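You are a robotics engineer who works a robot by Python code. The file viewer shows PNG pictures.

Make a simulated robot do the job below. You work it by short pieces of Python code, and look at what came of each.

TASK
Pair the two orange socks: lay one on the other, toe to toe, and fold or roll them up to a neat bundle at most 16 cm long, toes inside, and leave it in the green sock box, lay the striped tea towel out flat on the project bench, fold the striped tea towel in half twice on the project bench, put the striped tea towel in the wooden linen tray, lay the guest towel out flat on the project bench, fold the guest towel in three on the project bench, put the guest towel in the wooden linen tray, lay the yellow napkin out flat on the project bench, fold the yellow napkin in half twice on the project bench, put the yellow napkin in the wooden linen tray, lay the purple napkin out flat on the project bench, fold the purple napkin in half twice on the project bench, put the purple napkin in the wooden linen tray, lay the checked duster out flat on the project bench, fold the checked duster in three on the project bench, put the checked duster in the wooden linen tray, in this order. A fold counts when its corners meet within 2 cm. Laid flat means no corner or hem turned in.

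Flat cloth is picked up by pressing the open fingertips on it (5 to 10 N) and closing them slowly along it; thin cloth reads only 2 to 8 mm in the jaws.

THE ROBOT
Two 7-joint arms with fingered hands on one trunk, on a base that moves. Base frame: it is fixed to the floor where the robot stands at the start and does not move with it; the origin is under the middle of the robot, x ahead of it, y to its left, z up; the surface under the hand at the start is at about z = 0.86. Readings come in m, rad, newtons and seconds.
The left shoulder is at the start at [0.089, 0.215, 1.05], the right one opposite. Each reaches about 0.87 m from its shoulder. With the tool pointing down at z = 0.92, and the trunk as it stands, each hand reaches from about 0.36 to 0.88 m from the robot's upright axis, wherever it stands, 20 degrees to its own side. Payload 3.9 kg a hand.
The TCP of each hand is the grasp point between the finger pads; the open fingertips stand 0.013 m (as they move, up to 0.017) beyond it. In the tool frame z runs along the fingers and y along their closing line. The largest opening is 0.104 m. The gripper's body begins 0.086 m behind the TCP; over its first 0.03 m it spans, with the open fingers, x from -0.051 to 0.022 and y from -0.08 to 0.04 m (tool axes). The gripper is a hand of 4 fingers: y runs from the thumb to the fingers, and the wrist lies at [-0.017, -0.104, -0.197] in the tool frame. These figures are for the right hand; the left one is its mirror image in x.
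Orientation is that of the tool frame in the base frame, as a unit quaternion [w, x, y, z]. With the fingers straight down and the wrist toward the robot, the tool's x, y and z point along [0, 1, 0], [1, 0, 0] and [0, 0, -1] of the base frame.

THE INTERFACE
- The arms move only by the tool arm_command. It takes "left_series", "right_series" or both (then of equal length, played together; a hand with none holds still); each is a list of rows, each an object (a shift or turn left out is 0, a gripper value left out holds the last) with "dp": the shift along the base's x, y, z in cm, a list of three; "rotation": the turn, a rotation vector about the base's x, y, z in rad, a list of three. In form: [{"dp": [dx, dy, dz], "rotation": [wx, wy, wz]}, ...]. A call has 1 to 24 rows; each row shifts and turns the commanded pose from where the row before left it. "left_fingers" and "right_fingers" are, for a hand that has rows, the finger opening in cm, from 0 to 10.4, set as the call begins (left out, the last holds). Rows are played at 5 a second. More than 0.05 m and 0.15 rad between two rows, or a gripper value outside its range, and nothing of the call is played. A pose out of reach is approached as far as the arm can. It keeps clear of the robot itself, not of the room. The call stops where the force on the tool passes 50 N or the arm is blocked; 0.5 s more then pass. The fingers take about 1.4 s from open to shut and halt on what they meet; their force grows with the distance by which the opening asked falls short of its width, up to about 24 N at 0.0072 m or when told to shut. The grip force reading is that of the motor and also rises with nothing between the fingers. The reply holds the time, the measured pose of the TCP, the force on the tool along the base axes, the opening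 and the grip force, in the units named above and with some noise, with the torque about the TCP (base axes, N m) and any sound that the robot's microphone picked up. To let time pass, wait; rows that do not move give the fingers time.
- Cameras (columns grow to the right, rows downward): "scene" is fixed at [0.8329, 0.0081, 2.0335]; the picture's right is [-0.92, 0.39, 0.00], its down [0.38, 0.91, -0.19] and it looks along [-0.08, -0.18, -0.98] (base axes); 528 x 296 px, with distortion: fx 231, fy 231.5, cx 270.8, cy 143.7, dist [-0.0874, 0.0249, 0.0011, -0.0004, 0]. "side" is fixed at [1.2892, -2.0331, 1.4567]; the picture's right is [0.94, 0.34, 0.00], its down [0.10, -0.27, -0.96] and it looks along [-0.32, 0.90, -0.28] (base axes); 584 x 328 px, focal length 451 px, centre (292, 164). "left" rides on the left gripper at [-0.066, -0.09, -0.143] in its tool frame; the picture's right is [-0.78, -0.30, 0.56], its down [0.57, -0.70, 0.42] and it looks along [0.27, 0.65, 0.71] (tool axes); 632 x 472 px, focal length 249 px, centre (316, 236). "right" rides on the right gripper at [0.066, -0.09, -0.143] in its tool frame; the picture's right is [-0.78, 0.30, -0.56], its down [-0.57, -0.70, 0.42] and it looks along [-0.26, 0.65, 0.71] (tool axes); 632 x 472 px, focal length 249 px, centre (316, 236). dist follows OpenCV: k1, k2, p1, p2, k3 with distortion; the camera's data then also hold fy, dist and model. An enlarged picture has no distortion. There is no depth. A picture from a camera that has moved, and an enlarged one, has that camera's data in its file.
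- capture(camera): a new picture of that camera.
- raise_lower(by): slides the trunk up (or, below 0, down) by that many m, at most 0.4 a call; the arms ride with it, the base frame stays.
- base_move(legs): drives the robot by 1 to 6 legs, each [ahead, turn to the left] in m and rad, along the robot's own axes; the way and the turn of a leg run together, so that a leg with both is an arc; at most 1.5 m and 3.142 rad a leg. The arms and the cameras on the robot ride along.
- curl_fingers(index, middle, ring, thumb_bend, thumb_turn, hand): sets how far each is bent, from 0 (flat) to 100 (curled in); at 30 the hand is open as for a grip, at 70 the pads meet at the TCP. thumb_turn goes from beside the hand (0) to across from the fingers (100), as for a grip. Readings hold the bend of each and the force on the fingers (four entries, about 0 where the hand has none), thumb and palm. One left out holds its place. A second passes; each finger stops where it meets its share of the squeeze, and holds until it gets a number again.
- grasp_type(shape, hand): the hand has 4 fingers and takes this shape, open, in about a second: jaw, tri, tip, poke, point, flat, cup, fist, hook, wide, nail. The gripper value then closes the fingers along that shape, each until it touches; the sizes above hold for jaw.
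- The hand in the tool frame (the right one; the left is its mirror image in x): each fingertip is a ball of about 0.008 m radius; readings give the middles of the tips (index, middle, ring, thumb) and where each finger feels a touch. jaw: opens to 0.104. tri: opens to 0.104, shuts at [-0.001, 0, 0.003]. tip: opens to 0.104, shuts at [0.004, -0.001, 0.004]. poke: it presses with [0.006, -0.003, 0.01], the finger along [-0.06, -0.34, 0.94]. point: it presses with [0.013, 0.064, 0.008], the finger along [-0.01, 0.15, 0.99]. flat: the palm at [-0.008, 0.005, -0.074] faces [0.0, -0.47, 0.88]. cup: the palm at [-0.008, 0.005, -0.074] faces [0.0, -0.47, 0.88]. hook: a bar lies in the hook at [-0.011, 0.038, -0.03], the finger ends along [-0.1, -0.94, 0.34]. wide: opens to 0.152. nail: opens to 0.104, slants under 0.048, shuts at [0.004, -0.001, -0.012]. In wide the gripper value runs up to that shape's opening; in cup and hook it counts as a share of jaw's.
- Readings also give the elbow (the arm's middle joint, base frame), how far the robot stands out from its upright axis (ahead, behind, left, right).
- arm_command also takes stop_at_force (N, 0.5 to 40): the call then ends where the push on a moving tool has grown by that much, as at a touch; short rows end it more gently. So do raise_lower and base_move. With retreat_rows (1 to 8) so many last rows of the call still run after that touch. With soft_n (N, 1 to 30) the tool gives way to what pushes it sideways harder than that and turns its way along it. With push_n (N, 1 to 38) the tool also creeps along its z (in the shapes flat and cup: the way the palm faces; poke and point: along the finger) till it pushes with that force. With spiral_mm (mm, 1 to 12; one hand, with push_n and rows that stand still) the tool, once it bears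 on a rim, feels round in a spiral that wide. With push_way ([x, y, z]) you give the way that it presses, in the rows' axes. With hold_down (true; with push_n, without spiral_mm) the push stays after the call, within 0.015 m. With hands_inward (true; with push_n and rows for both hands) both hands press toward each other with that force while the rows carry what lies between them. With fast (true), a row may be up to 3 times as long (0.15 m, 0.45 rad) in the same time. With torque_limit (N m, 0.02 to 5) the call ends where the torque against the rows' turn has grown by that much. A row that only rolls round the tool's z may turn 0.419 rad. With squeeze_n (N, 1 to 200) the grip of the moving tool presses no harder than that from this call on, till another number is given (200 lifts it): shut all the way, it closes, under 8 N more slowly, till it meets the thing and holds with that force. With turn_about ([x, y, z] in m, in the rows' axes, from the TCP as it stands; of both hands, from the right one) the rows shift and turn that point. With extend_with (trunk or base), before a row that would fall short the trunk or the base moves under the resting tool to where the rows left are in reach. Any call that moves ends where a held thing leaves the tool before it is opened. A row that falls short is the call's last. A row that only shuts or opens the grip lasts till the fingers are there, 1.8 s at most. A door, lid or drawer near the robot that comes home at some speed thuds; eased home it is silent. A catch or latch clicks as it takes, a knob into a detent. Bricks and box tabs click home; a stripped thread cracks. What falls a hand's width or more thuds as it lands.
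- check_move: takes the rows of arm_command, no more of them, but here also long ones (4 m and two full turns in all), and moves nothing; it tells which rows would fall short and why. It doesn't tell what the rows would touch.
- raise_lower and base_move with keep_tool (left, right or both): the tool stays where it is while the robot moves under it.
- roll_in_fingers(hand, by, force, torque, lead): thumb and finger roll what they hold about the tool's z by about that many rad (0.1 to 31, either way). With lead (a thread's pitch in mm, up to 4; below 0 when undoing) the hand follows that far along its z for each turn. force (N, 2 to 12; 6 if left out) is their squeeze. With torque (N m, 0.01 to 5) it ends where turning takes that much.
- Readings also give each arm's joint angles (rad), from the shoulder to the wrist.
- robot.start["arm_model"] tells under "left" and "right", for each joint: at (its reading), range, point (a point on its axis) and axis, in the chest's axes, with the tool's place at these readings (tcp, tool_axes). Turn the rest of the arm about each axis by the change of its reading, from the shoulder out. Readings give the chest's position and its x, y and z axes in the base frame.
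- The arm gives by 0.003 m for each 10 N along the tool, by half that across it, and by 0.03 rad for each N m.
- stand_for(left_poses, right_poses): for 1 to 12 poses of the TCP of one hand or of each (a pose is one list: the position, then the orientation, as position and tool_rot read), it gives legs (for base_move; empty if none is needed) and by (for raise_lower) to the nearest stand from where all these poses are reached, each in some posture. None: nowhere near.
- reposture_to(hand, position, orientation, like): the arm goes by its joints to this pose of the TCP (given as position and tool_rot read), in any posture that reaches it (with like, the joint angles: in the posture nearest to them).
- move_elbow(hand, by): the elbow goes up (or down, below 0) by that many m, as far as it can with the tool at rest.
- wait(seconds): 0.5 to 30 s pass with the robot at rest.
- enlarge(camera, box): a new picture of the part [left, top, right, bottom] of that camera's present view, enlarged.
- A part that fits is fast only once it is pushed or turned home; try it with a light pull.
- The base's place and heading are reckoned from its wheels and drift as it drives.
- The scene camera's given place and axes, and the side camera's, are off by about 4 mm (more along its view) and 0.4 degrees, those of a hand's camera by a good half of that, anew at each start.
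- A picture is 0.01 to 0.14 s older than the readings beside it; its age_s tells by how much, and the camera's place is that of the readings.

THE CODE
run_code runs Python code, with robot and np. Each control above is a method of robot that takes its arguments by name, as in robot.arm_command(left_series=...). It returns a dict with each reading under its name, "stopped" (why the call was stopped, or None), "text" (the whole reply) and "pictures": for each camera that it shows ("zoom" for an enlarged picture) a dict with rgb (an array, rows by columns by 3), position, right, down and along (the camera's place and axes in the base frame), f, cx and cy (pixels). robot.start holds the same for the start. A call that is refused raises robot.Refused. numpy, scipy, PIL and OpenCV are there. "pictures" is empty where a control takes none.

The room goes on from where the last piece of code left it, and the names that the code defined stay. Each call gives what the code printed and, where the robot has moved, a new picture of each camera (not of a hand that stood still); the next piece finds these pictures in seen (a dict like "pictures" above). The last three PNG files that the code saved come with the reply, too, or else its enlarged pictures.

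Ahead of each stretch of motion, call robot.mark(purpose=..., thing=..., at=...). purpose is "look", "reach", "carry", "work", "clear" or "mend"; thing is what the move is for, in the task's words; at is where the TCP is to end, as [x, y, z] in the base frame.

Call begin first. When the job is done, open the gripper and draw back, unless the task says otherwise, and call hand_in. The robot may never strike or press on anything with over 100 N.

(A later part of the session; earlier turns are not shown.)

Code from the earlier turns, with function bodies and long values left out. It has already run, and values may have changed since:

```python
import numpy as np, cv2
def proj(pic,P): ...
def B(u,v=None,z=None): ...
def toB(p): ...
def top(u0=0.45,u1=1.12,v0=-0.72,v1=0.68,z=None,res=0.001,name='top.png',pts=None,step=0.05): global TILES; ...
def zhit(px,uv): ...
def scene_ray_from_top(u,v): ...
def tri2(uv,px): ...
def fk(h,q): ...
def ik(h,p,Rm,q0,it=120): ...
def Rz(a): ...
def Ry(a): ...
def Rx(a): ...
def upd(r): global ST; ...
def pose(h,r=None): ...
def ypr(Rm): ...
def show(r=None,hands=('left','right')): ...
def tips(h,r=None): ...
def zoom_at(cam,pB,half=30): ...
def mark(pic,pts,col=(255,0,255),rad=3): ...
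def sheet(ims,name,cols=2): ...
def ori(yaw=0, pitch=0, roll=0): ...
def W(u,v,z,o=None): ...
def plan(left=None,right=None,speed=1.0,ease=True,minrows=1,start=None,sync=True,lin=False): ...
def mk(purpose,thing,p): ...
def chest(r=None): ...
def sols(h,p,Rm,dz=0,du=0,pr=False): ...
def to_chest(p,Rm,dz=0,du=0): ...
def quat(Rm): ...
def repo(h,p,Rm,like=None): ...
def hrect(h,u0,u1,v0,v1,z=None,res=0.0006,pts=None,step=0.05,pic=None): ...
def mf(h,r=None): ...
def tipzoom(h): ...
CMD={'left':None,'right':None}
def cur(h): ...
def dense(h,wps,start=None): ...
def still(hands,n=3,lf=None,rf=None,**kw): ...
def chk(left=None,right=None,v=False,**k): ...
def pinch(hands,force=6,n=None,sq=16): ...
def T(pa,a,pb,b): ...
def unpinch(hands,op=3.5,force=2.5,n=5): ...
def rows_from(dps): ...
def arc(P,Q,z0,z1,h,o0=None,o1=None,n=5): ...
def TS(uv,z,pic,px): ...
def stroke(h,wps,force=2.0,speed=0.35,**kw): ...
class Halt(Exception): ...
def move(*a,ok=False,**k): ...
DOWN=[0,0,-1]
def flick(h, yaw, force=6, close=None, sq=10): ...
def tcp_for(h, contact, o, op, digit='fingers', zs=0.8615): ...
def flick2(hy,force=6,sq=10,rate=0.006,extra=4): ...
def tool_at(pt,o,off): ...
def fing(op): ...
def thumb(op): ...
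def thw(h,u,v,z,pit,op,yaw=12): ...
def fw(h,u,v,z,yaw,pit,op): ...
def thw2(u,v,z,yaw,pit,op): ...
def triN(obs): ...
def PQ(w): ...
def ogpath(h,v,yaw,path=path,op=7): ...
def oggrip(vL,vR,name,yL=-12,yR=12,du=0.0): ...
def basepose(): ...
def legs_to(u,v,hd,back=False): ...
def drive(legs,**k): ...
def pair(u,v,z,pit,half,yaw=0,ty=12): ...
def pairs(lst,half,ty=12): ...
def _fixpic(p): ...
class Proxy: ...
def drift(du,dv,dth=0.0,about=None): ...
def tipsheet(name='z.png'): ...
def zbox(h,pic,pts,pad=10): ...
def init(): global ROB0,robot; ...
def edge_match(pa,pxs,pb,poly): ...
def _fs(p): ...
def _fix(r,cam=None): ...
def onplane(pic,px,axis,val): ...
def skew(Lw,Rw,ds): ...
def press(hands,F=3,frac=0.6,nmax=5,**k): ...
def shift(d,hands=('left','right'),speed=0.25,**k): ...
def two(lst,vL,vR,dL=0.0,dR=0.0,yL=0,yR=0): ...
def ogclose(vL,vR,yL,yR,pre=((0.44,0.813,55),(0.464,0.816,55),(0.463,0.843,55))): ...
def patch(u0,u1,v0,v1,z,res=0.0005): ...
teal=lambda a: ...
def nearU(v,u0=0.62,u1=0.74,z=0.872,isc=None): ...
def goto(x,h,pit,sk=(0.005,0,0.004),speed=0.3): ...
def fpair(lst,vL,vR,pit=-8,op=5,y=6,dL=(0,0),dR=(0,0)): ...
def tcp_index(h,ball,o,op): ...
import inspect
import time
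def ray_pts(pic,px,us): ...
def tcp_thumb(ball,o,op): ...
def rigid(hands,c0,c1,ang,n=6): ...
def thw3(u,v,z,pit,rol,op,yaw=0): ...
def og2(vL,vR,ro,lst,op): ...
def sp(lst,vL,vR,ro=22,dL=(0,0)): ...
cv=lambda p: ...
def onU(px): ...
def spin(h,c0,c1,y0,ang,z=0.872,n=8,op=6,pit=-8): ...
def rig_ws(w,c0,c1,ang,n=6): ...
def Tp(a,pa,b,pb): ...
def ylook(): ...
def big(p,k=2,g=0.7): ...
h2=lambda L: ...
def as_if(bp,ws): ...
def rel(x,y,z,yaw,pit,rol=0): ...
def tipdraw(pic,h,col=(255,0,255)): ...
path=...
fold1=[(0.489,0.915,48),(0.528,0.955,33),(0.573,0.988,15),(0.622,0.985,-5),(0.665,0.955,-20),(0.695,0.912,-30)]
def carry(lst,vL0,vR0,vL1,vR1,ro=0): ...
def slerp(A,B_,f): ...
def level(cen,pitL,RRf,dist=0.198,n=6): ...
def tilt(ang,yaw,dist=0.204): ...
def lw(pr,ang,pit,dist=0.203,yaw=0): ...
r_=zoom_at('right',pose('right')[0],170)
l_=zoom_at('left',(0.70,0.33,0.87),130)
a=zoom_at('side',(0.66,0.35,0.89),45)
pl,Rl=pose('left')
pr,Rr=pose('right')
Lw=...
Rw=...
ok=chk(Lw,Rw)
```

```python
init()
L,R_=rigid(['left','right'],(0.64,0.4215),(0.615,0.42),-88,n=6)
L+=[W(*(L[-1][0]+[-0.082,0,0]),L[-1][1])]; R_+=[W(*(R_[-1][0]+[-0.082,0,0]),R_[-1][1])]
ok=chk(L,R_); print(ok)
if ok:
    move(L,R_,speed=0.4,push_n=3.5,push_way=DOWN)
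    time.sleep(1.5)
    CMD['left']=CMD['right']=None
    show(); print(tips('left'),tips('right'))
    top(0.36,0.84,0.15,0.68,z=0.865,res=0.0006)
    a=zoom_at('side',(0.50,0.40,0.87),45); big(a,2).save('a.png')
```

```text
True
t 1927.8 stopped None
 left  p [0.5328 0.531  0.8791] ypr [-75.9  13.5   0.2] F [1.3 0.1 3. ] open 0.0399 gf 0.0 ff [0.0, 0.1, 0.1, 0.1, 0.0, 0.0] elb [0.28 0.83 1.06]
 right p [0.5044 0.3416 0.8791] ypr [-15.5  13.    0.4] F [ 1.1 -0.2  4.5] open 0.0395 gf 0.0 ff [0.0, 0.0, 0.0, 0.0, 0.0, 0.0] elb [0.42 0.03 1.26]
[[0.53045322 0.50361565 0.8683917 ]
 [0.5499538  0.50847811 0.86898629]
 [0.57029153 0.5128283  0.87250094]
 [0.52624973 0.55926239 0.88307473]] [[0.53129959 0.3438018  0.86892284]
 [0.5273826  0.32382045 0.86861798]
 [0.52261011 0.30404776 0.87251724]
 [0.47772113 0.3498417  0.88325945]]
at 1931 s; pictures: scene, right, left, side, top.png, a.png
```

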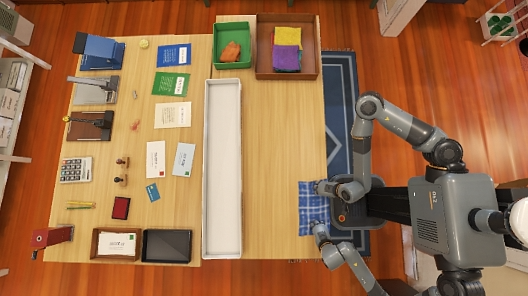

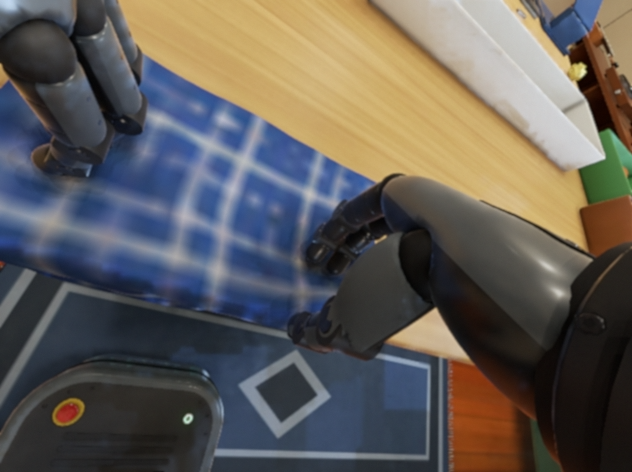

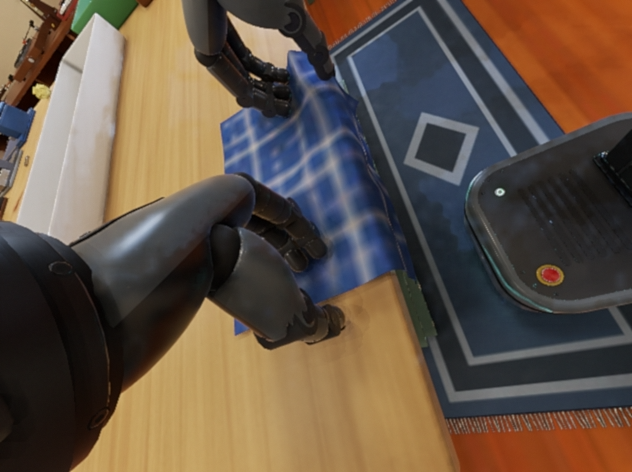

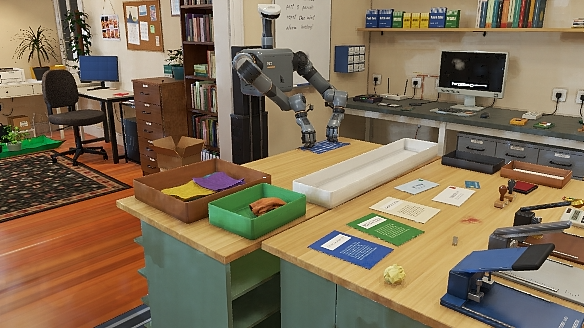

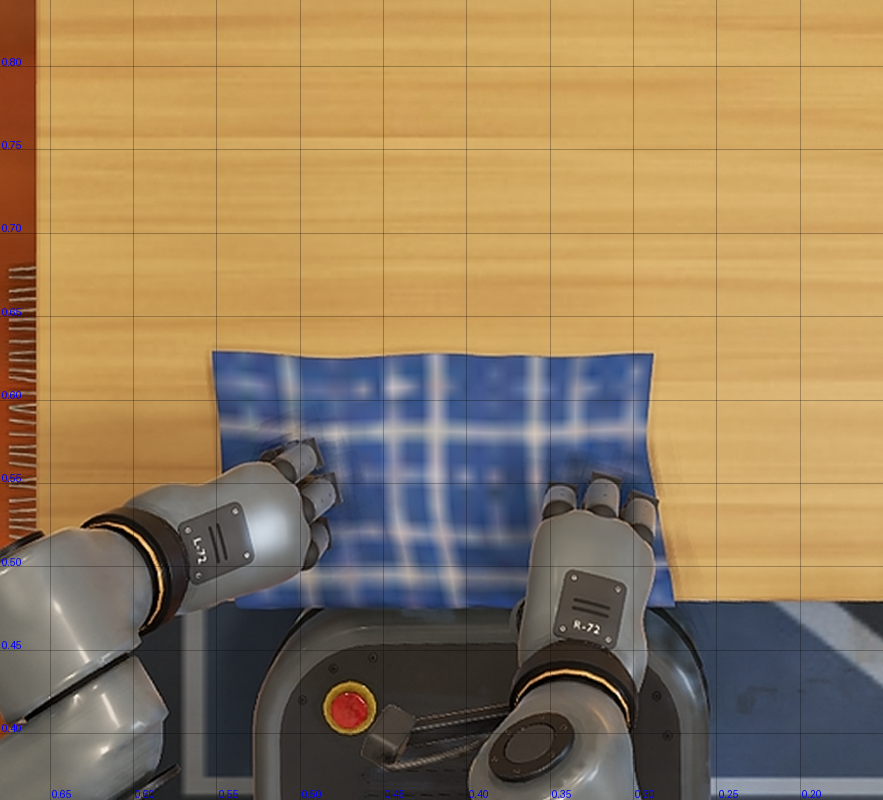

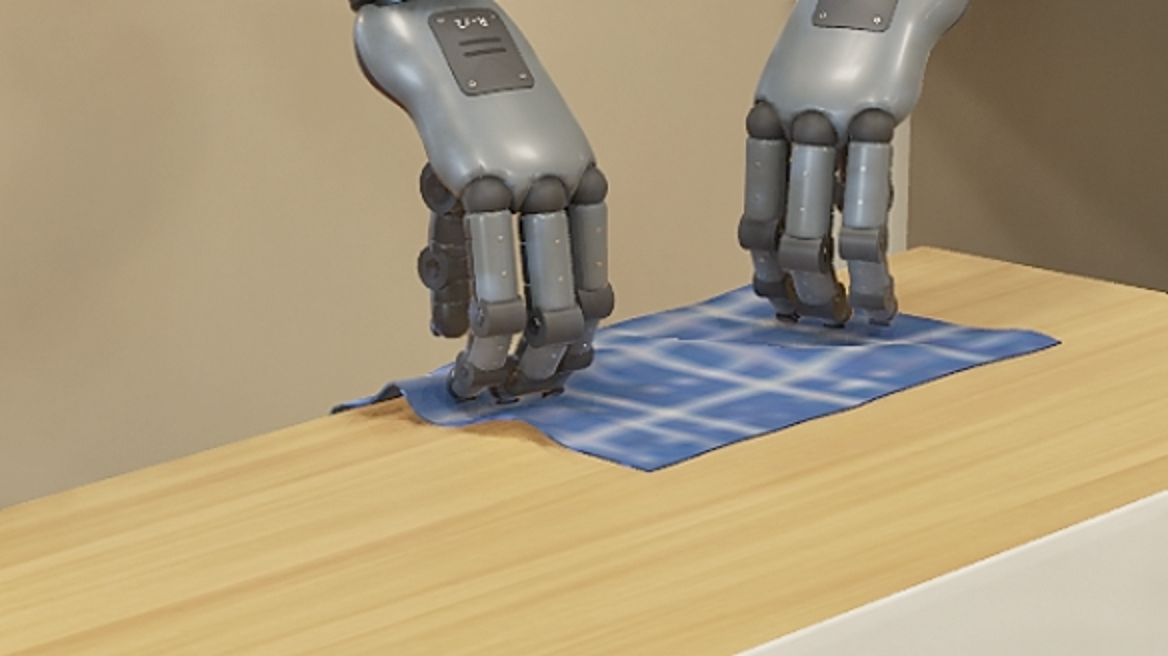

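```python
init()
r_=zoom_at('right',(0.47,0.42,0.82),170); big(r_,2,0.5).save('r.png')
l_=zoom_at('left',(0.47,0.45,0.82),120); big(l_,2,0.5).save('l.png')
print(toB(np.array(r_['position'])),toB(np.array(l_['position'])))
for z in (0.86,0.83,0.80,0.77,0.75):
    print(z,[np.round(proj(r_,B((0.474,v,z)))[0]*2) for v in (0.35,0.42,0.50)])
```

```text
[0.46903601 0.42144824 1.0394    ] [0.45508065 0.5677323  1.041     ]
0.86 [array([1029.,  536.]), array([646., 452.]), array([  5., 311.])]
0.83 [array([979., 529.]), array([643., 456.]), array([110., 340.])]
0.8 [array([940., 524.]), array([640., 459.]), array([185., 360.])]
0.77 [array([909., 520.]), array([639., 461.]), array([241., 375.])]
0.75 [array([891., 517.]), array([638., 463.]), array([271., 384.])]
at 1931 s; pictures: r.png, l.png
```

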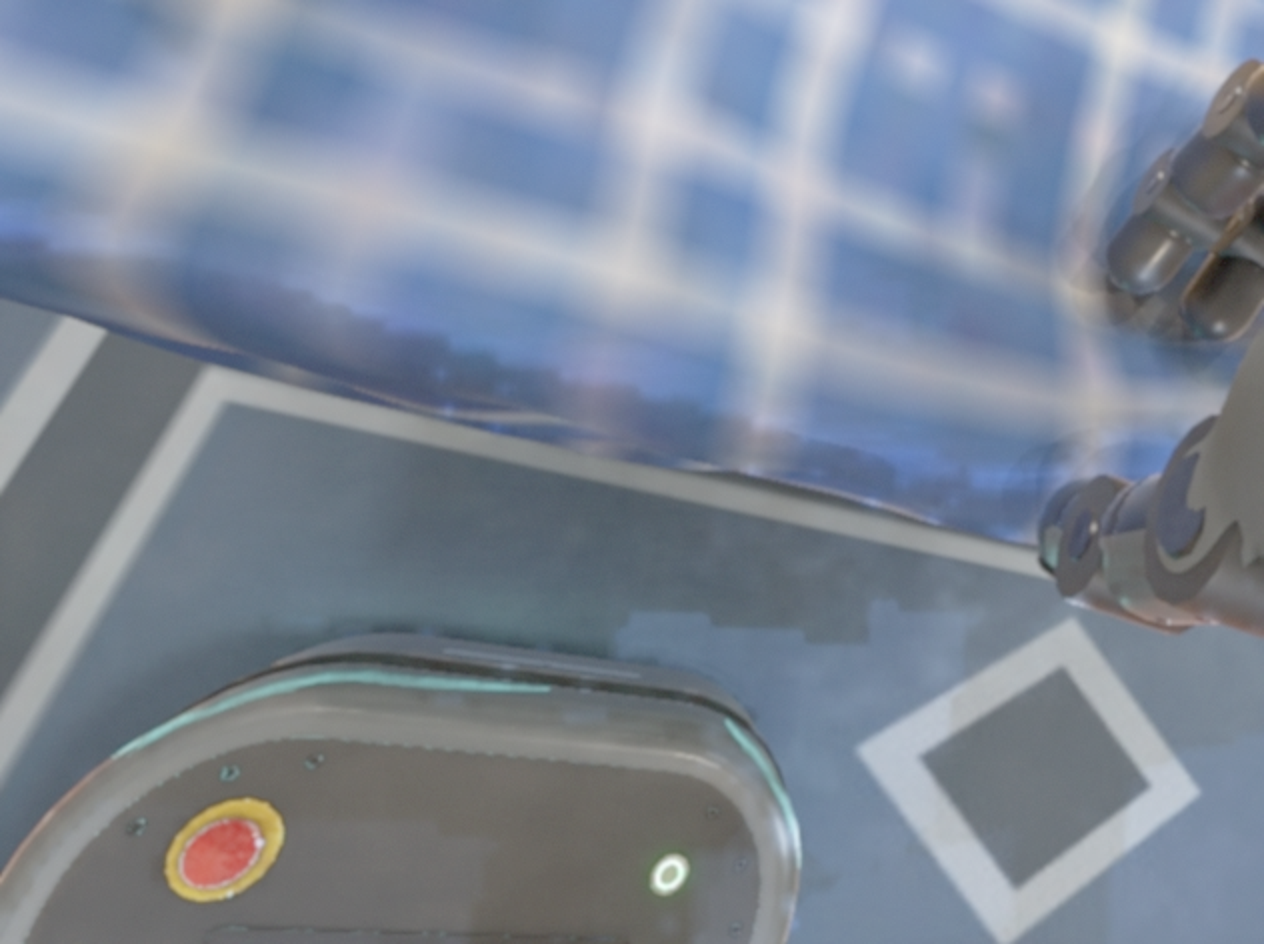

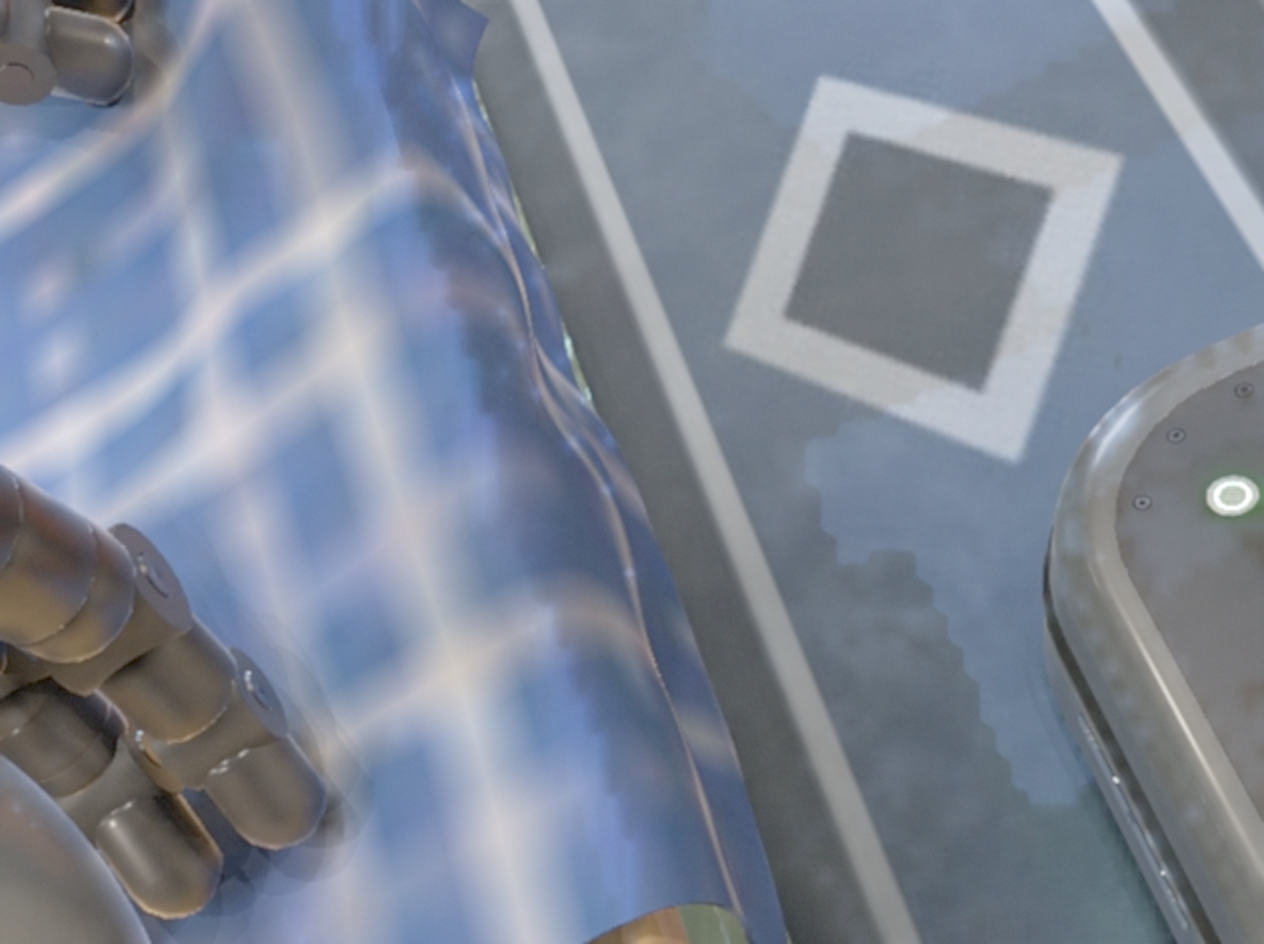

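```python
init()
print(onplane(l_,(243.5,9),1,0.275),onplane(l_,(243.5,9),1,0.265))
l2=zoom_at('left',(0.472,0.535,0.81),60); big(l2,2,0.5).save('l.png')
for z in (0.86,0.83,0.80,0.78,0.75): print(z,np.round(proj(l2,B((0.474,0.538,z)))[0]*2))
l3=zoom_at('left',(0.472,0.28,0.81),60); big(l3,2,0.5).save('l3.png')
for z in (0.86,0.83,0.80,0.78,0.75): print(z,np.round(proj(l3,B((0.474,0.275,z)))[0]*2))
```

```text
[0.466 0.275 0.763] [0.466 0.265 0.754]
0.86 [522. 449.]
0.83 [587. 499.]
0.8 [637. 537.]
0.78 [665. 558.]
0.75 [700. 585.]
0.86 [425.  91.]
0.83 [545. 329.]
0.8 [646. 530.]
0.78 [705. 647.]
0.75 [784. 802.]
at 1931 s; pictures: l.png, l3.png
```

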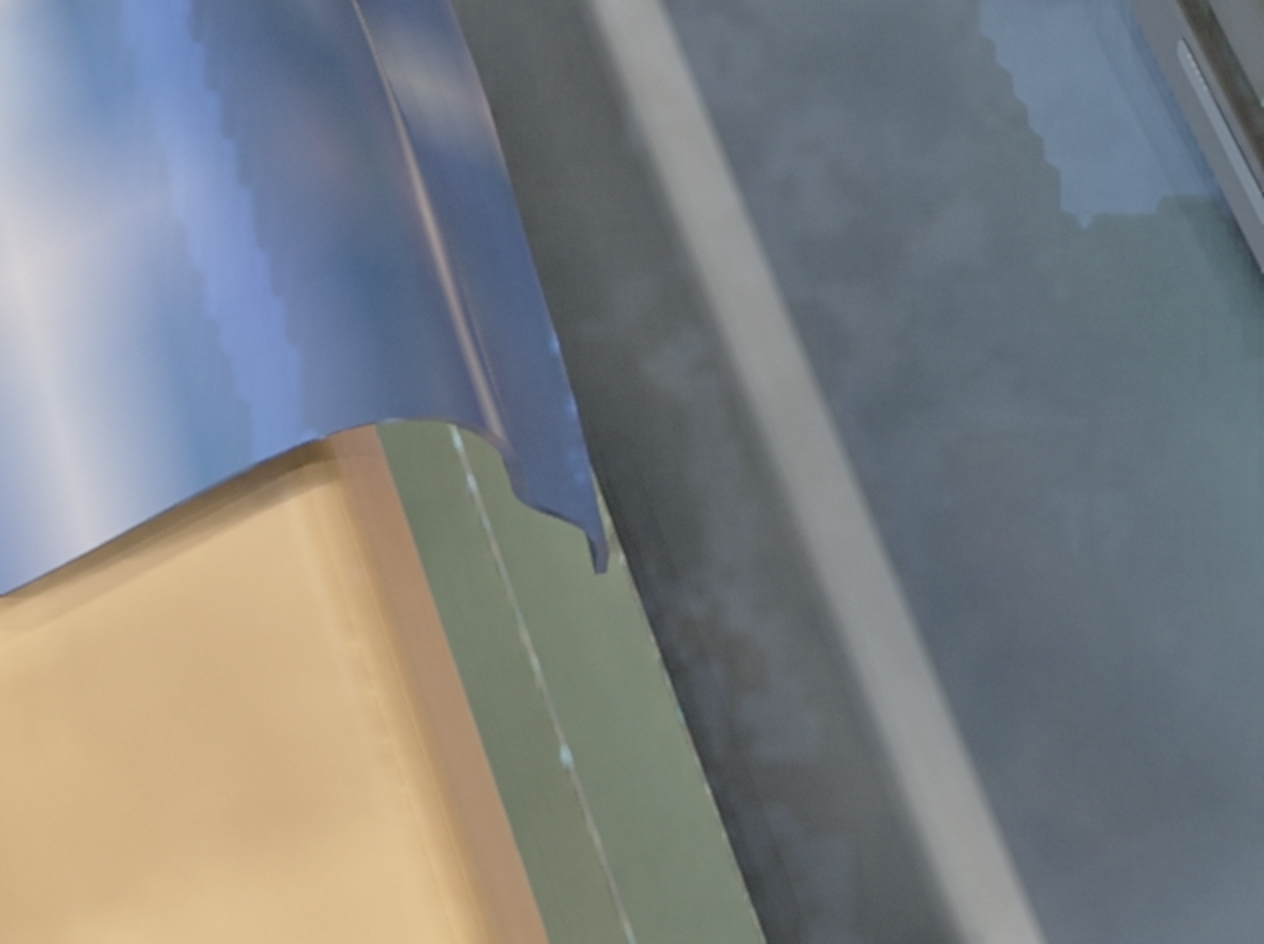

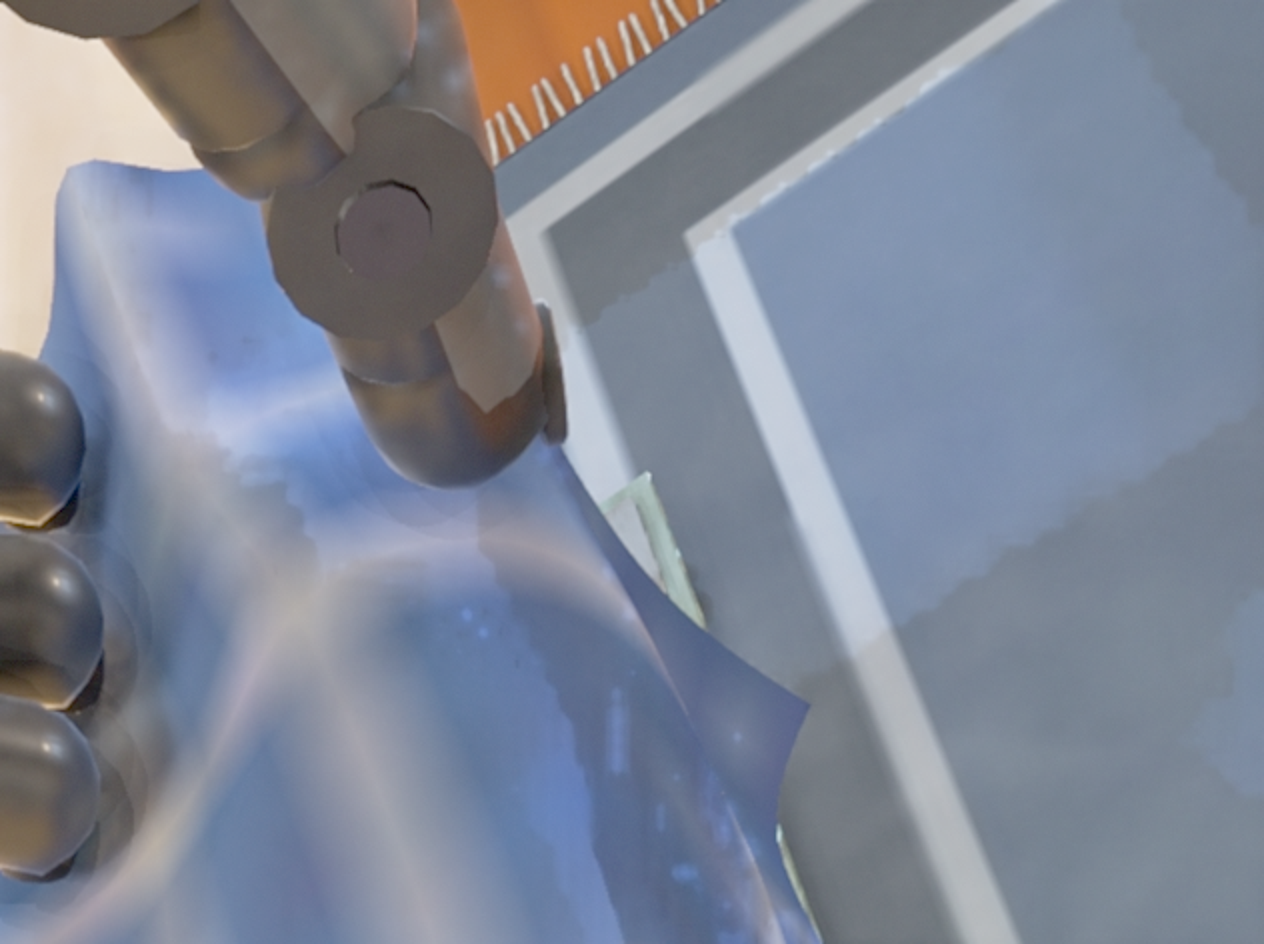

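```python
init()
mk('work','checked duster',pose('right')[0]+[0.128,0,0])
shift((0.128,0,0),speed=0.3,push_n=3.5,push_way=DOWN)
CMD['left']=CMD['right']=None
show()
top(0.40,0.88,0.15,0.68,z=0.865,res=0.0006)
a=zoom_at('side',(0.62,0.40,0.87),45); big(a,2).save('a.png')
```

```text
t 1933.0 stopped None
 left  p [0.6591 0.5311 0.8805] ypr [-76.   13.5   0.1] F [-0.5  0.3  2.4] open 0.0403 gf 0.0 ff [0.0, 0.1, 0.0, 0.0, 0.0, 0.0] elb [0.36 0.77 1.08]
 right p [0.6327 0.3426 0.8794] ypr [-15.5  13.1   0.4] F [-0.3 -0.8  2.8] open 0.0397 gf 0.1 ff [0.2, 0.0, 0.0, 0.1, 0.0, 0.0] elb [0.43 0.06 1.26]
at 1933 s; pictures: scene, right, left, side, top.png, a.png
```

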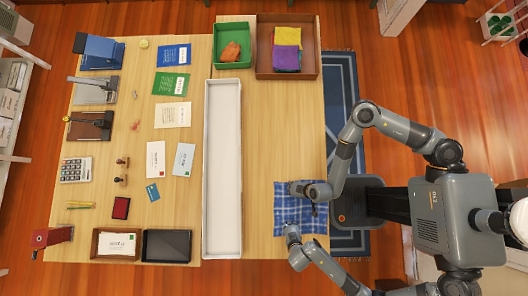

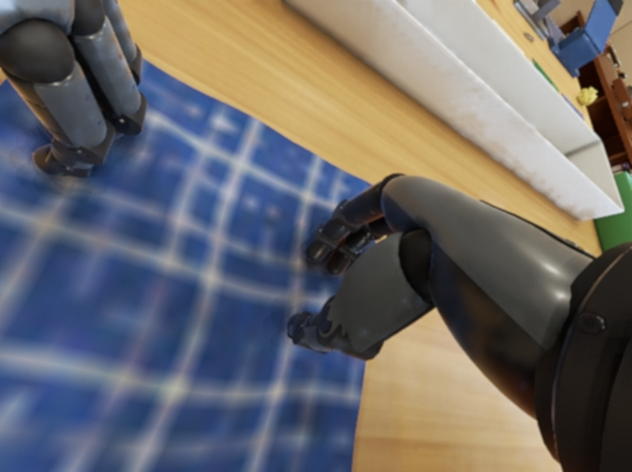

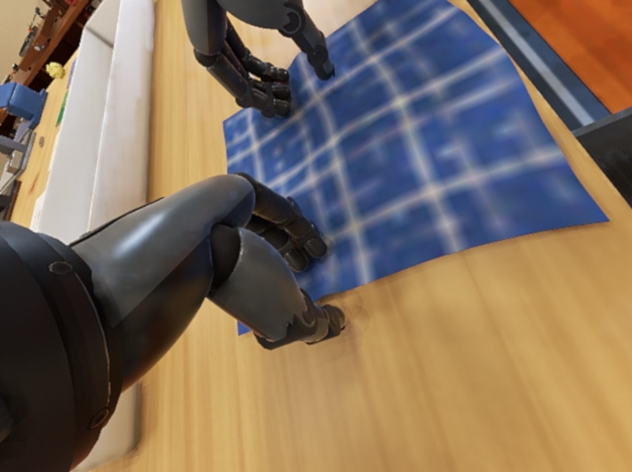

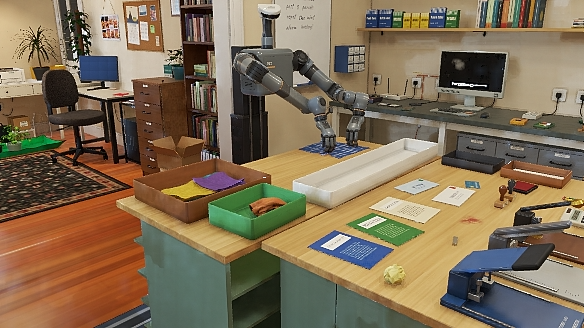

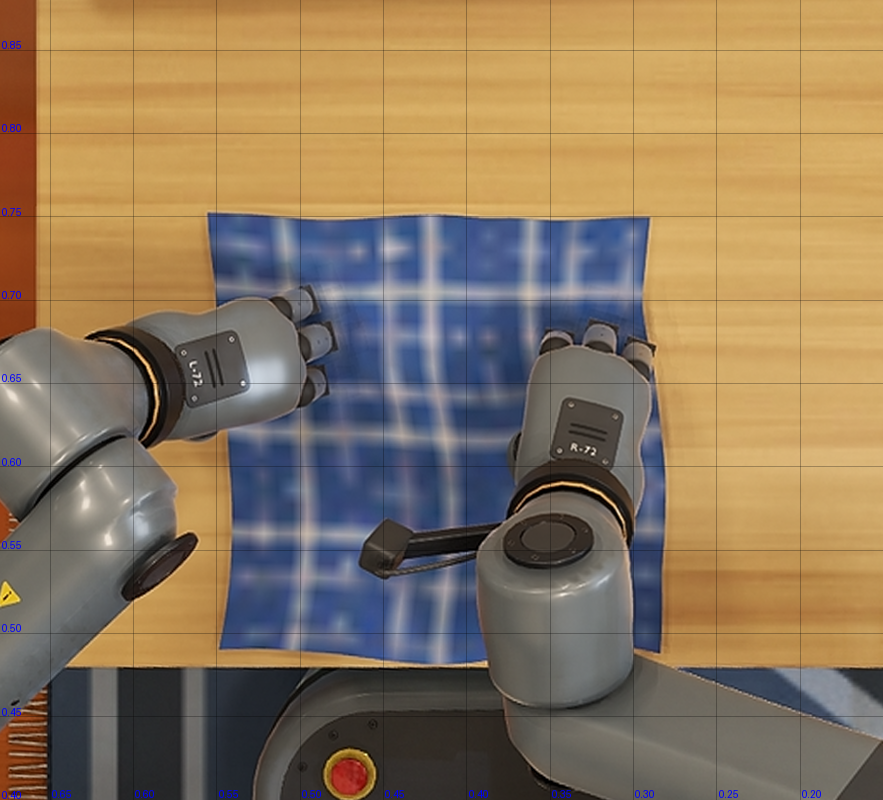

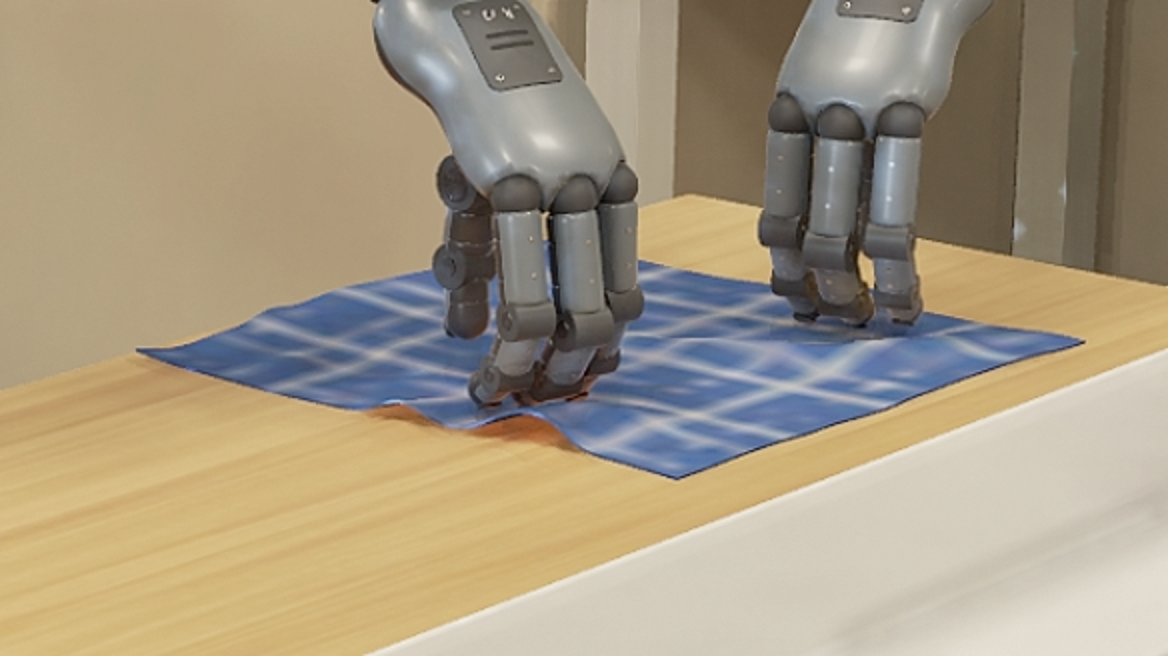

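```python
init()
pl,Rl=pose('left'); pr,Rr=pose('right')
L,R_=fpair([(0.545,0.925)],0.512,0.322,pit=-8,op=6,y=6)
Lw=[W(pl[0],pl[1],pl[2]+0.025,Rl),fw('left',0.60,0.51,0.93,-40,-10,5)]+L
Rw=[W(pr[0],pr[1],pr[2]+0.025,Rr),fw('right',0.60,0.325,0.93,-5,-10,5)]+R_
ok=chk(Lw,Rw); print(ok)
if ok:
    mk('reach','checked duster',Rw[-1][0])
    move(Lw,Rw,speed=0.55)
    upd(robot.wait(seconds=1.0))
    show()
    top(0.40,0.88,0.15,0.68,z=0.862,res=0.0006)
    a=zoom_at('side',(0.62,0.40,0.87),45); big(a,2).save('a.png')
```

```text
True
t 1938.1 stopped None
 left  p [0.5085 0.5177 0.9324] ypr [-5.9  8.2  0.1] F [-0.2  0.9 -0.6] open 0.0404 gf 0.1 ff [0.0, 0.1, 0.1, 0.0, 0.0, 0.0] elb [0.23 0.79 1.02]
 right p [0.5062 0.3161 0.9328] ypr [ 5.5  8.1 -0.6] F [-0.7  0.   0.2] open 0.0403 gf 0.1 ff [0.1, 0.1, 0.0, 0.0, 0.0, 0.1] elb [ 0.37 -0.01  1.29]
at 1938 s; pictures: scene, right, left, side, top.png, a.png
```

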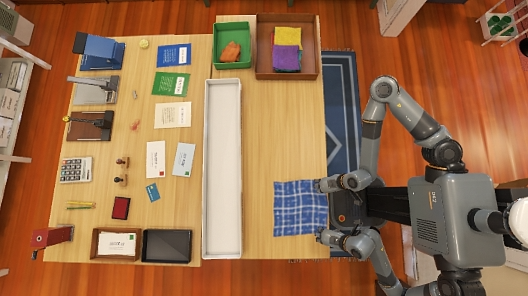

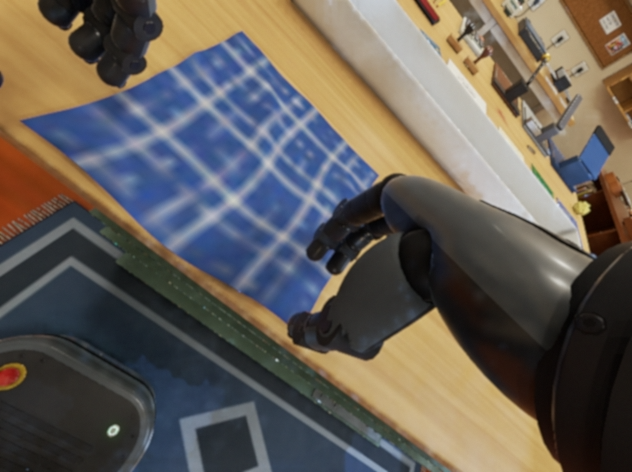

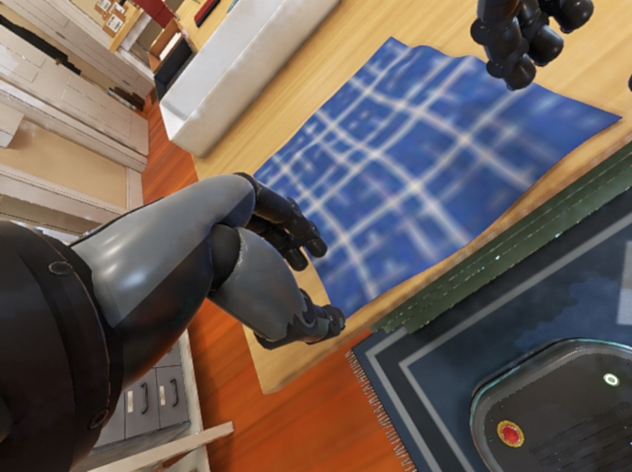

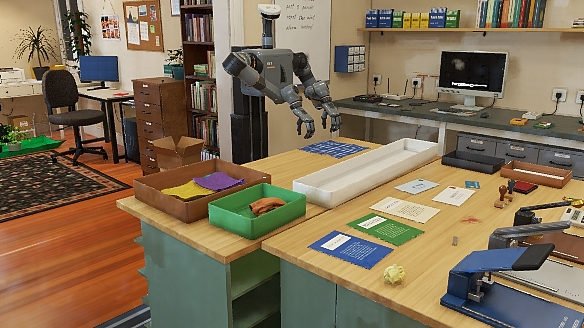

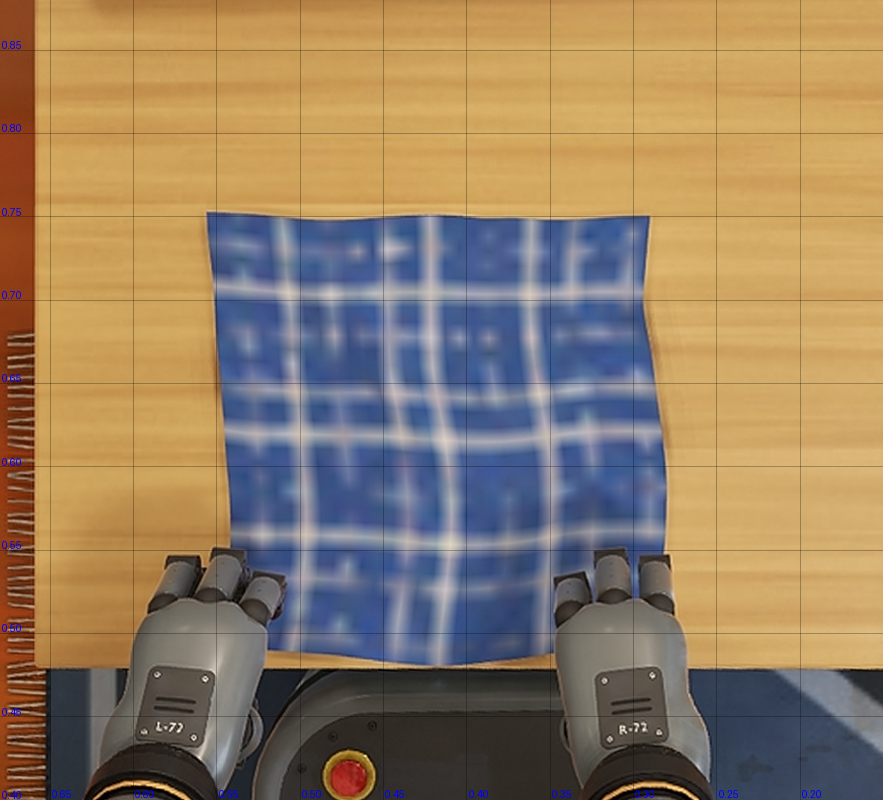

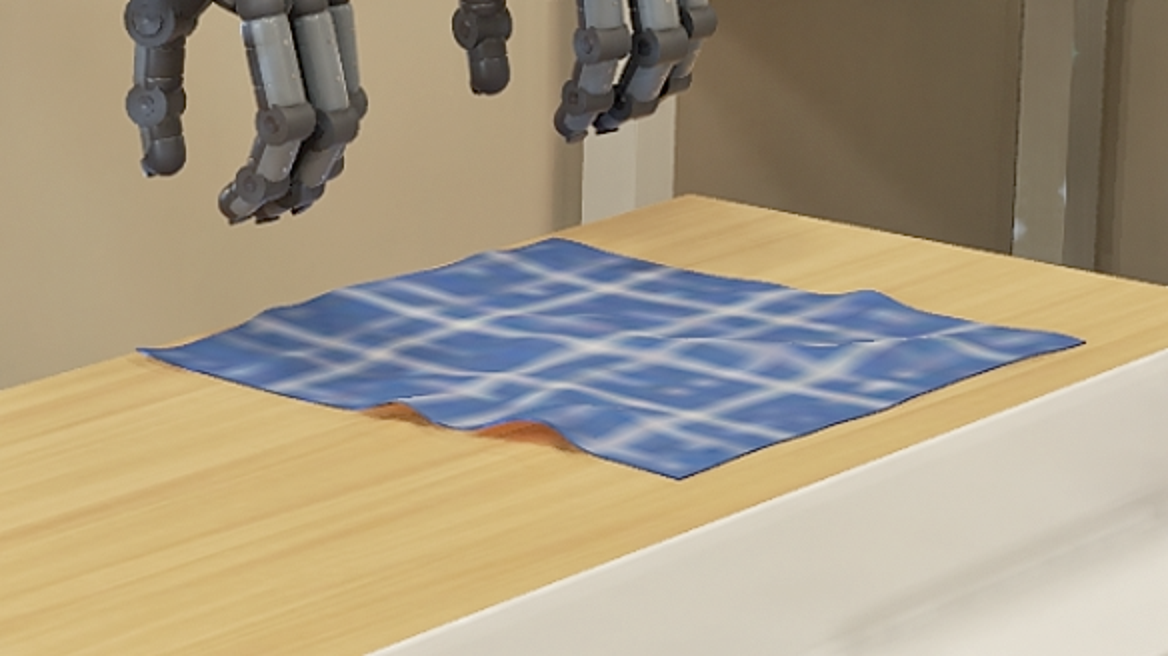

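```python
init()
L,R_=fpair([(0.542,0.895),(0.541,0.873)],0.512,0.322,pit=-8,op=6,y=6)
ok=chk(L,R_); print(ok)
if ok:
    mk('work','checked duster',R_[-1][0]+[-0.038,0,0])
    move(L,R_,speed=0.45,lf=6,rf=6)
    press(['left','right'],3.5)
    shift({'left':(-0.040,0.001,0),'right':(-0.038,-0.001,0)},speed=0.25,push_n=3.5,push_way=DOWN)
    CMD['left']=CMD['right']=None
    show()
    top(0.40,0.88,0.15,0.68,z=0.862,res=0.0006)
print(path); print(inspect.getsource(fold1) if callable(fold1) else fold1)
```

```text
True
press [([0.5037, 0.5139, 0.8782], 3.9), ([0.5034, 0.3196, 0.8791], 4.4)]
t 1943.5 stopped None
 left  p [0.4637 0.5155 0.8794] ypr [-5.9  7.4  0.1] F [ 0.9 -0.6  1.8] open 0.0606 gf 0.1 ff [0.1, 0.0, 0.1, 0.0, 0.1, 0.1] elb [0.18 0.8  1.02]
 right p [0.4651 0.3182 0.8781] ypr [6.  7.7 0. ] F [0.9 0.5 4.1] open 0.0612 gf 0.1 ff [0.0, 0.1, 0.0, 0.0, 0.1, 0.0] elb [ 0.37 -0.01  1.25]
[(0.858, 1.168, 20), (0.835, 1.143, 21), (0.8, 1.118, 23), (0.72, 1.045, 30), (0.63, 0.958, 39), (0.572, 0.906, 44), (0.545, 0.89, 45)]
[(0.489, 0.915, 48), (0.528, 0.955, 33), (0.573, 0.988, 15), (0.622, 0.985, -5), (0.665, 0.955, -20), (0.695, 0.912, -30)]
at 1944 s; pictures: scene, right, left, side, top.png
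```

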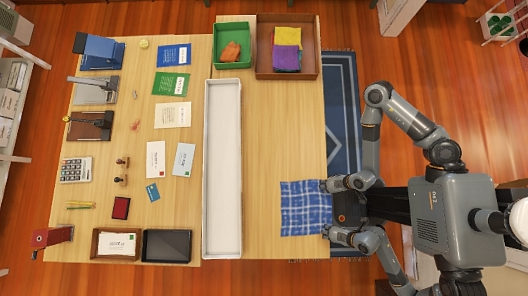

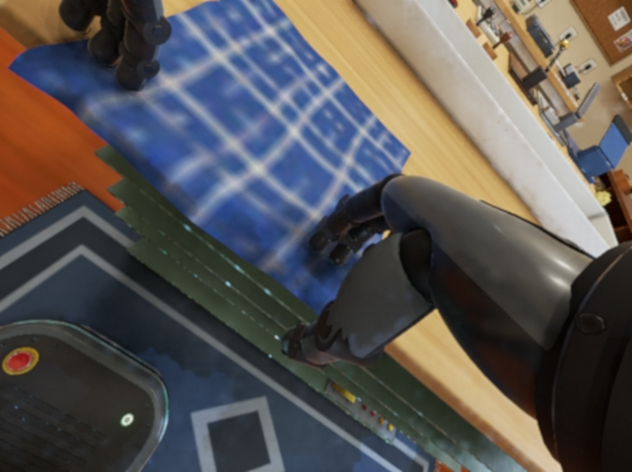

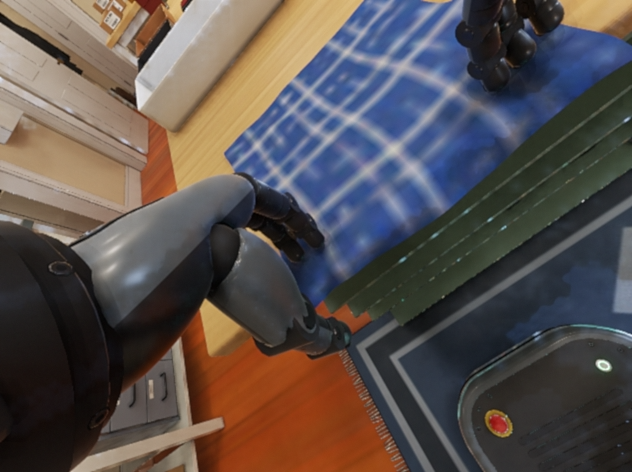

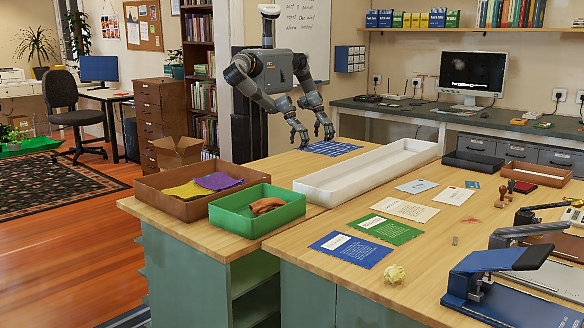

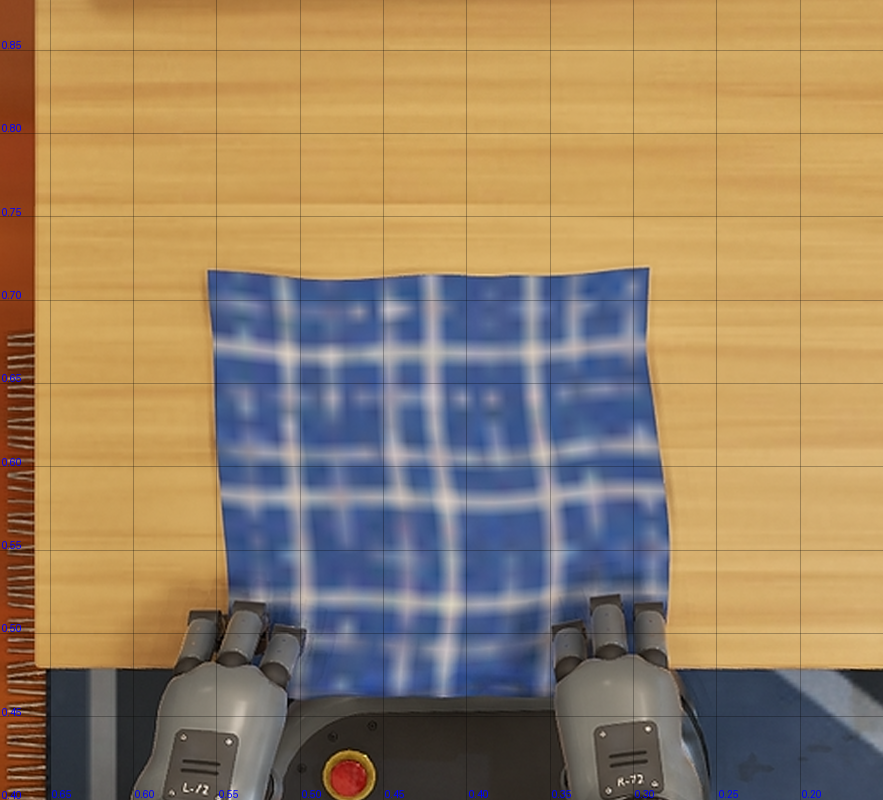

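```python
init()
vL,vR=0.529,0.301
pre=[(0.418,0.897,-2),(0.407,0.878,20),(0.403,0.838,42),(0.44,0.81,54)]
L=ogpath('left',vL,0,pre,7); R_=ogpath('right',vR,0,pre,7)
L2,R2=og2(vL,vR,0,[(0.479,0.810),(0.479,0.822),(0.468,0.833),(0.467,0.843)],7)
ok=chk(L+L2,R_+R2); print(ok)
if ok:
    mk('reach','checked duster',R2[-1][0])
    move(L+L2,R_+R2,speed=0.5,lf=7,rf=7)
    show(); print(tips('left')[3],tips('right')[3])
    l_=zoom_at('left',(0.462,vL,0.86),110); r_=zoom_at('right',(0.462,vR,0.86),110)
    sheet([big(l_,1),big(r_,1)],'s.png')
    top(0.40,0.76,0.22,0.62,z=0.862,res=0.0005)
```

```text
True
t 1948.8 stopped None
 left  p [0.4903 0.5286 0.8767] ypr [ -0.  -54.2   0.1] F [0.1 0.  0.6] open 0.0701 gf 0.1 ff [0.0, 0.0, 0.0, 0.0, 0.0, 0.0] elb [0.13 0.83 1.03]
 right p [0.4887 0.3015 0.8785] ypr [  0.6 -54.8  -0.4] F [ 0.  -0.1 -0.9] open 0.0719 gf 0.1 ff [0.0, 0.0, 0.1, 0.0, 0.0, 0.1] elb [0.32 0.01 1.1 ]
[0.46676875 0.52874943 0.83970303] [0.46601878 0.30168474 0.84055765]
at 1949 s; pictures: scene, right, left, side, s.png, top.png
```

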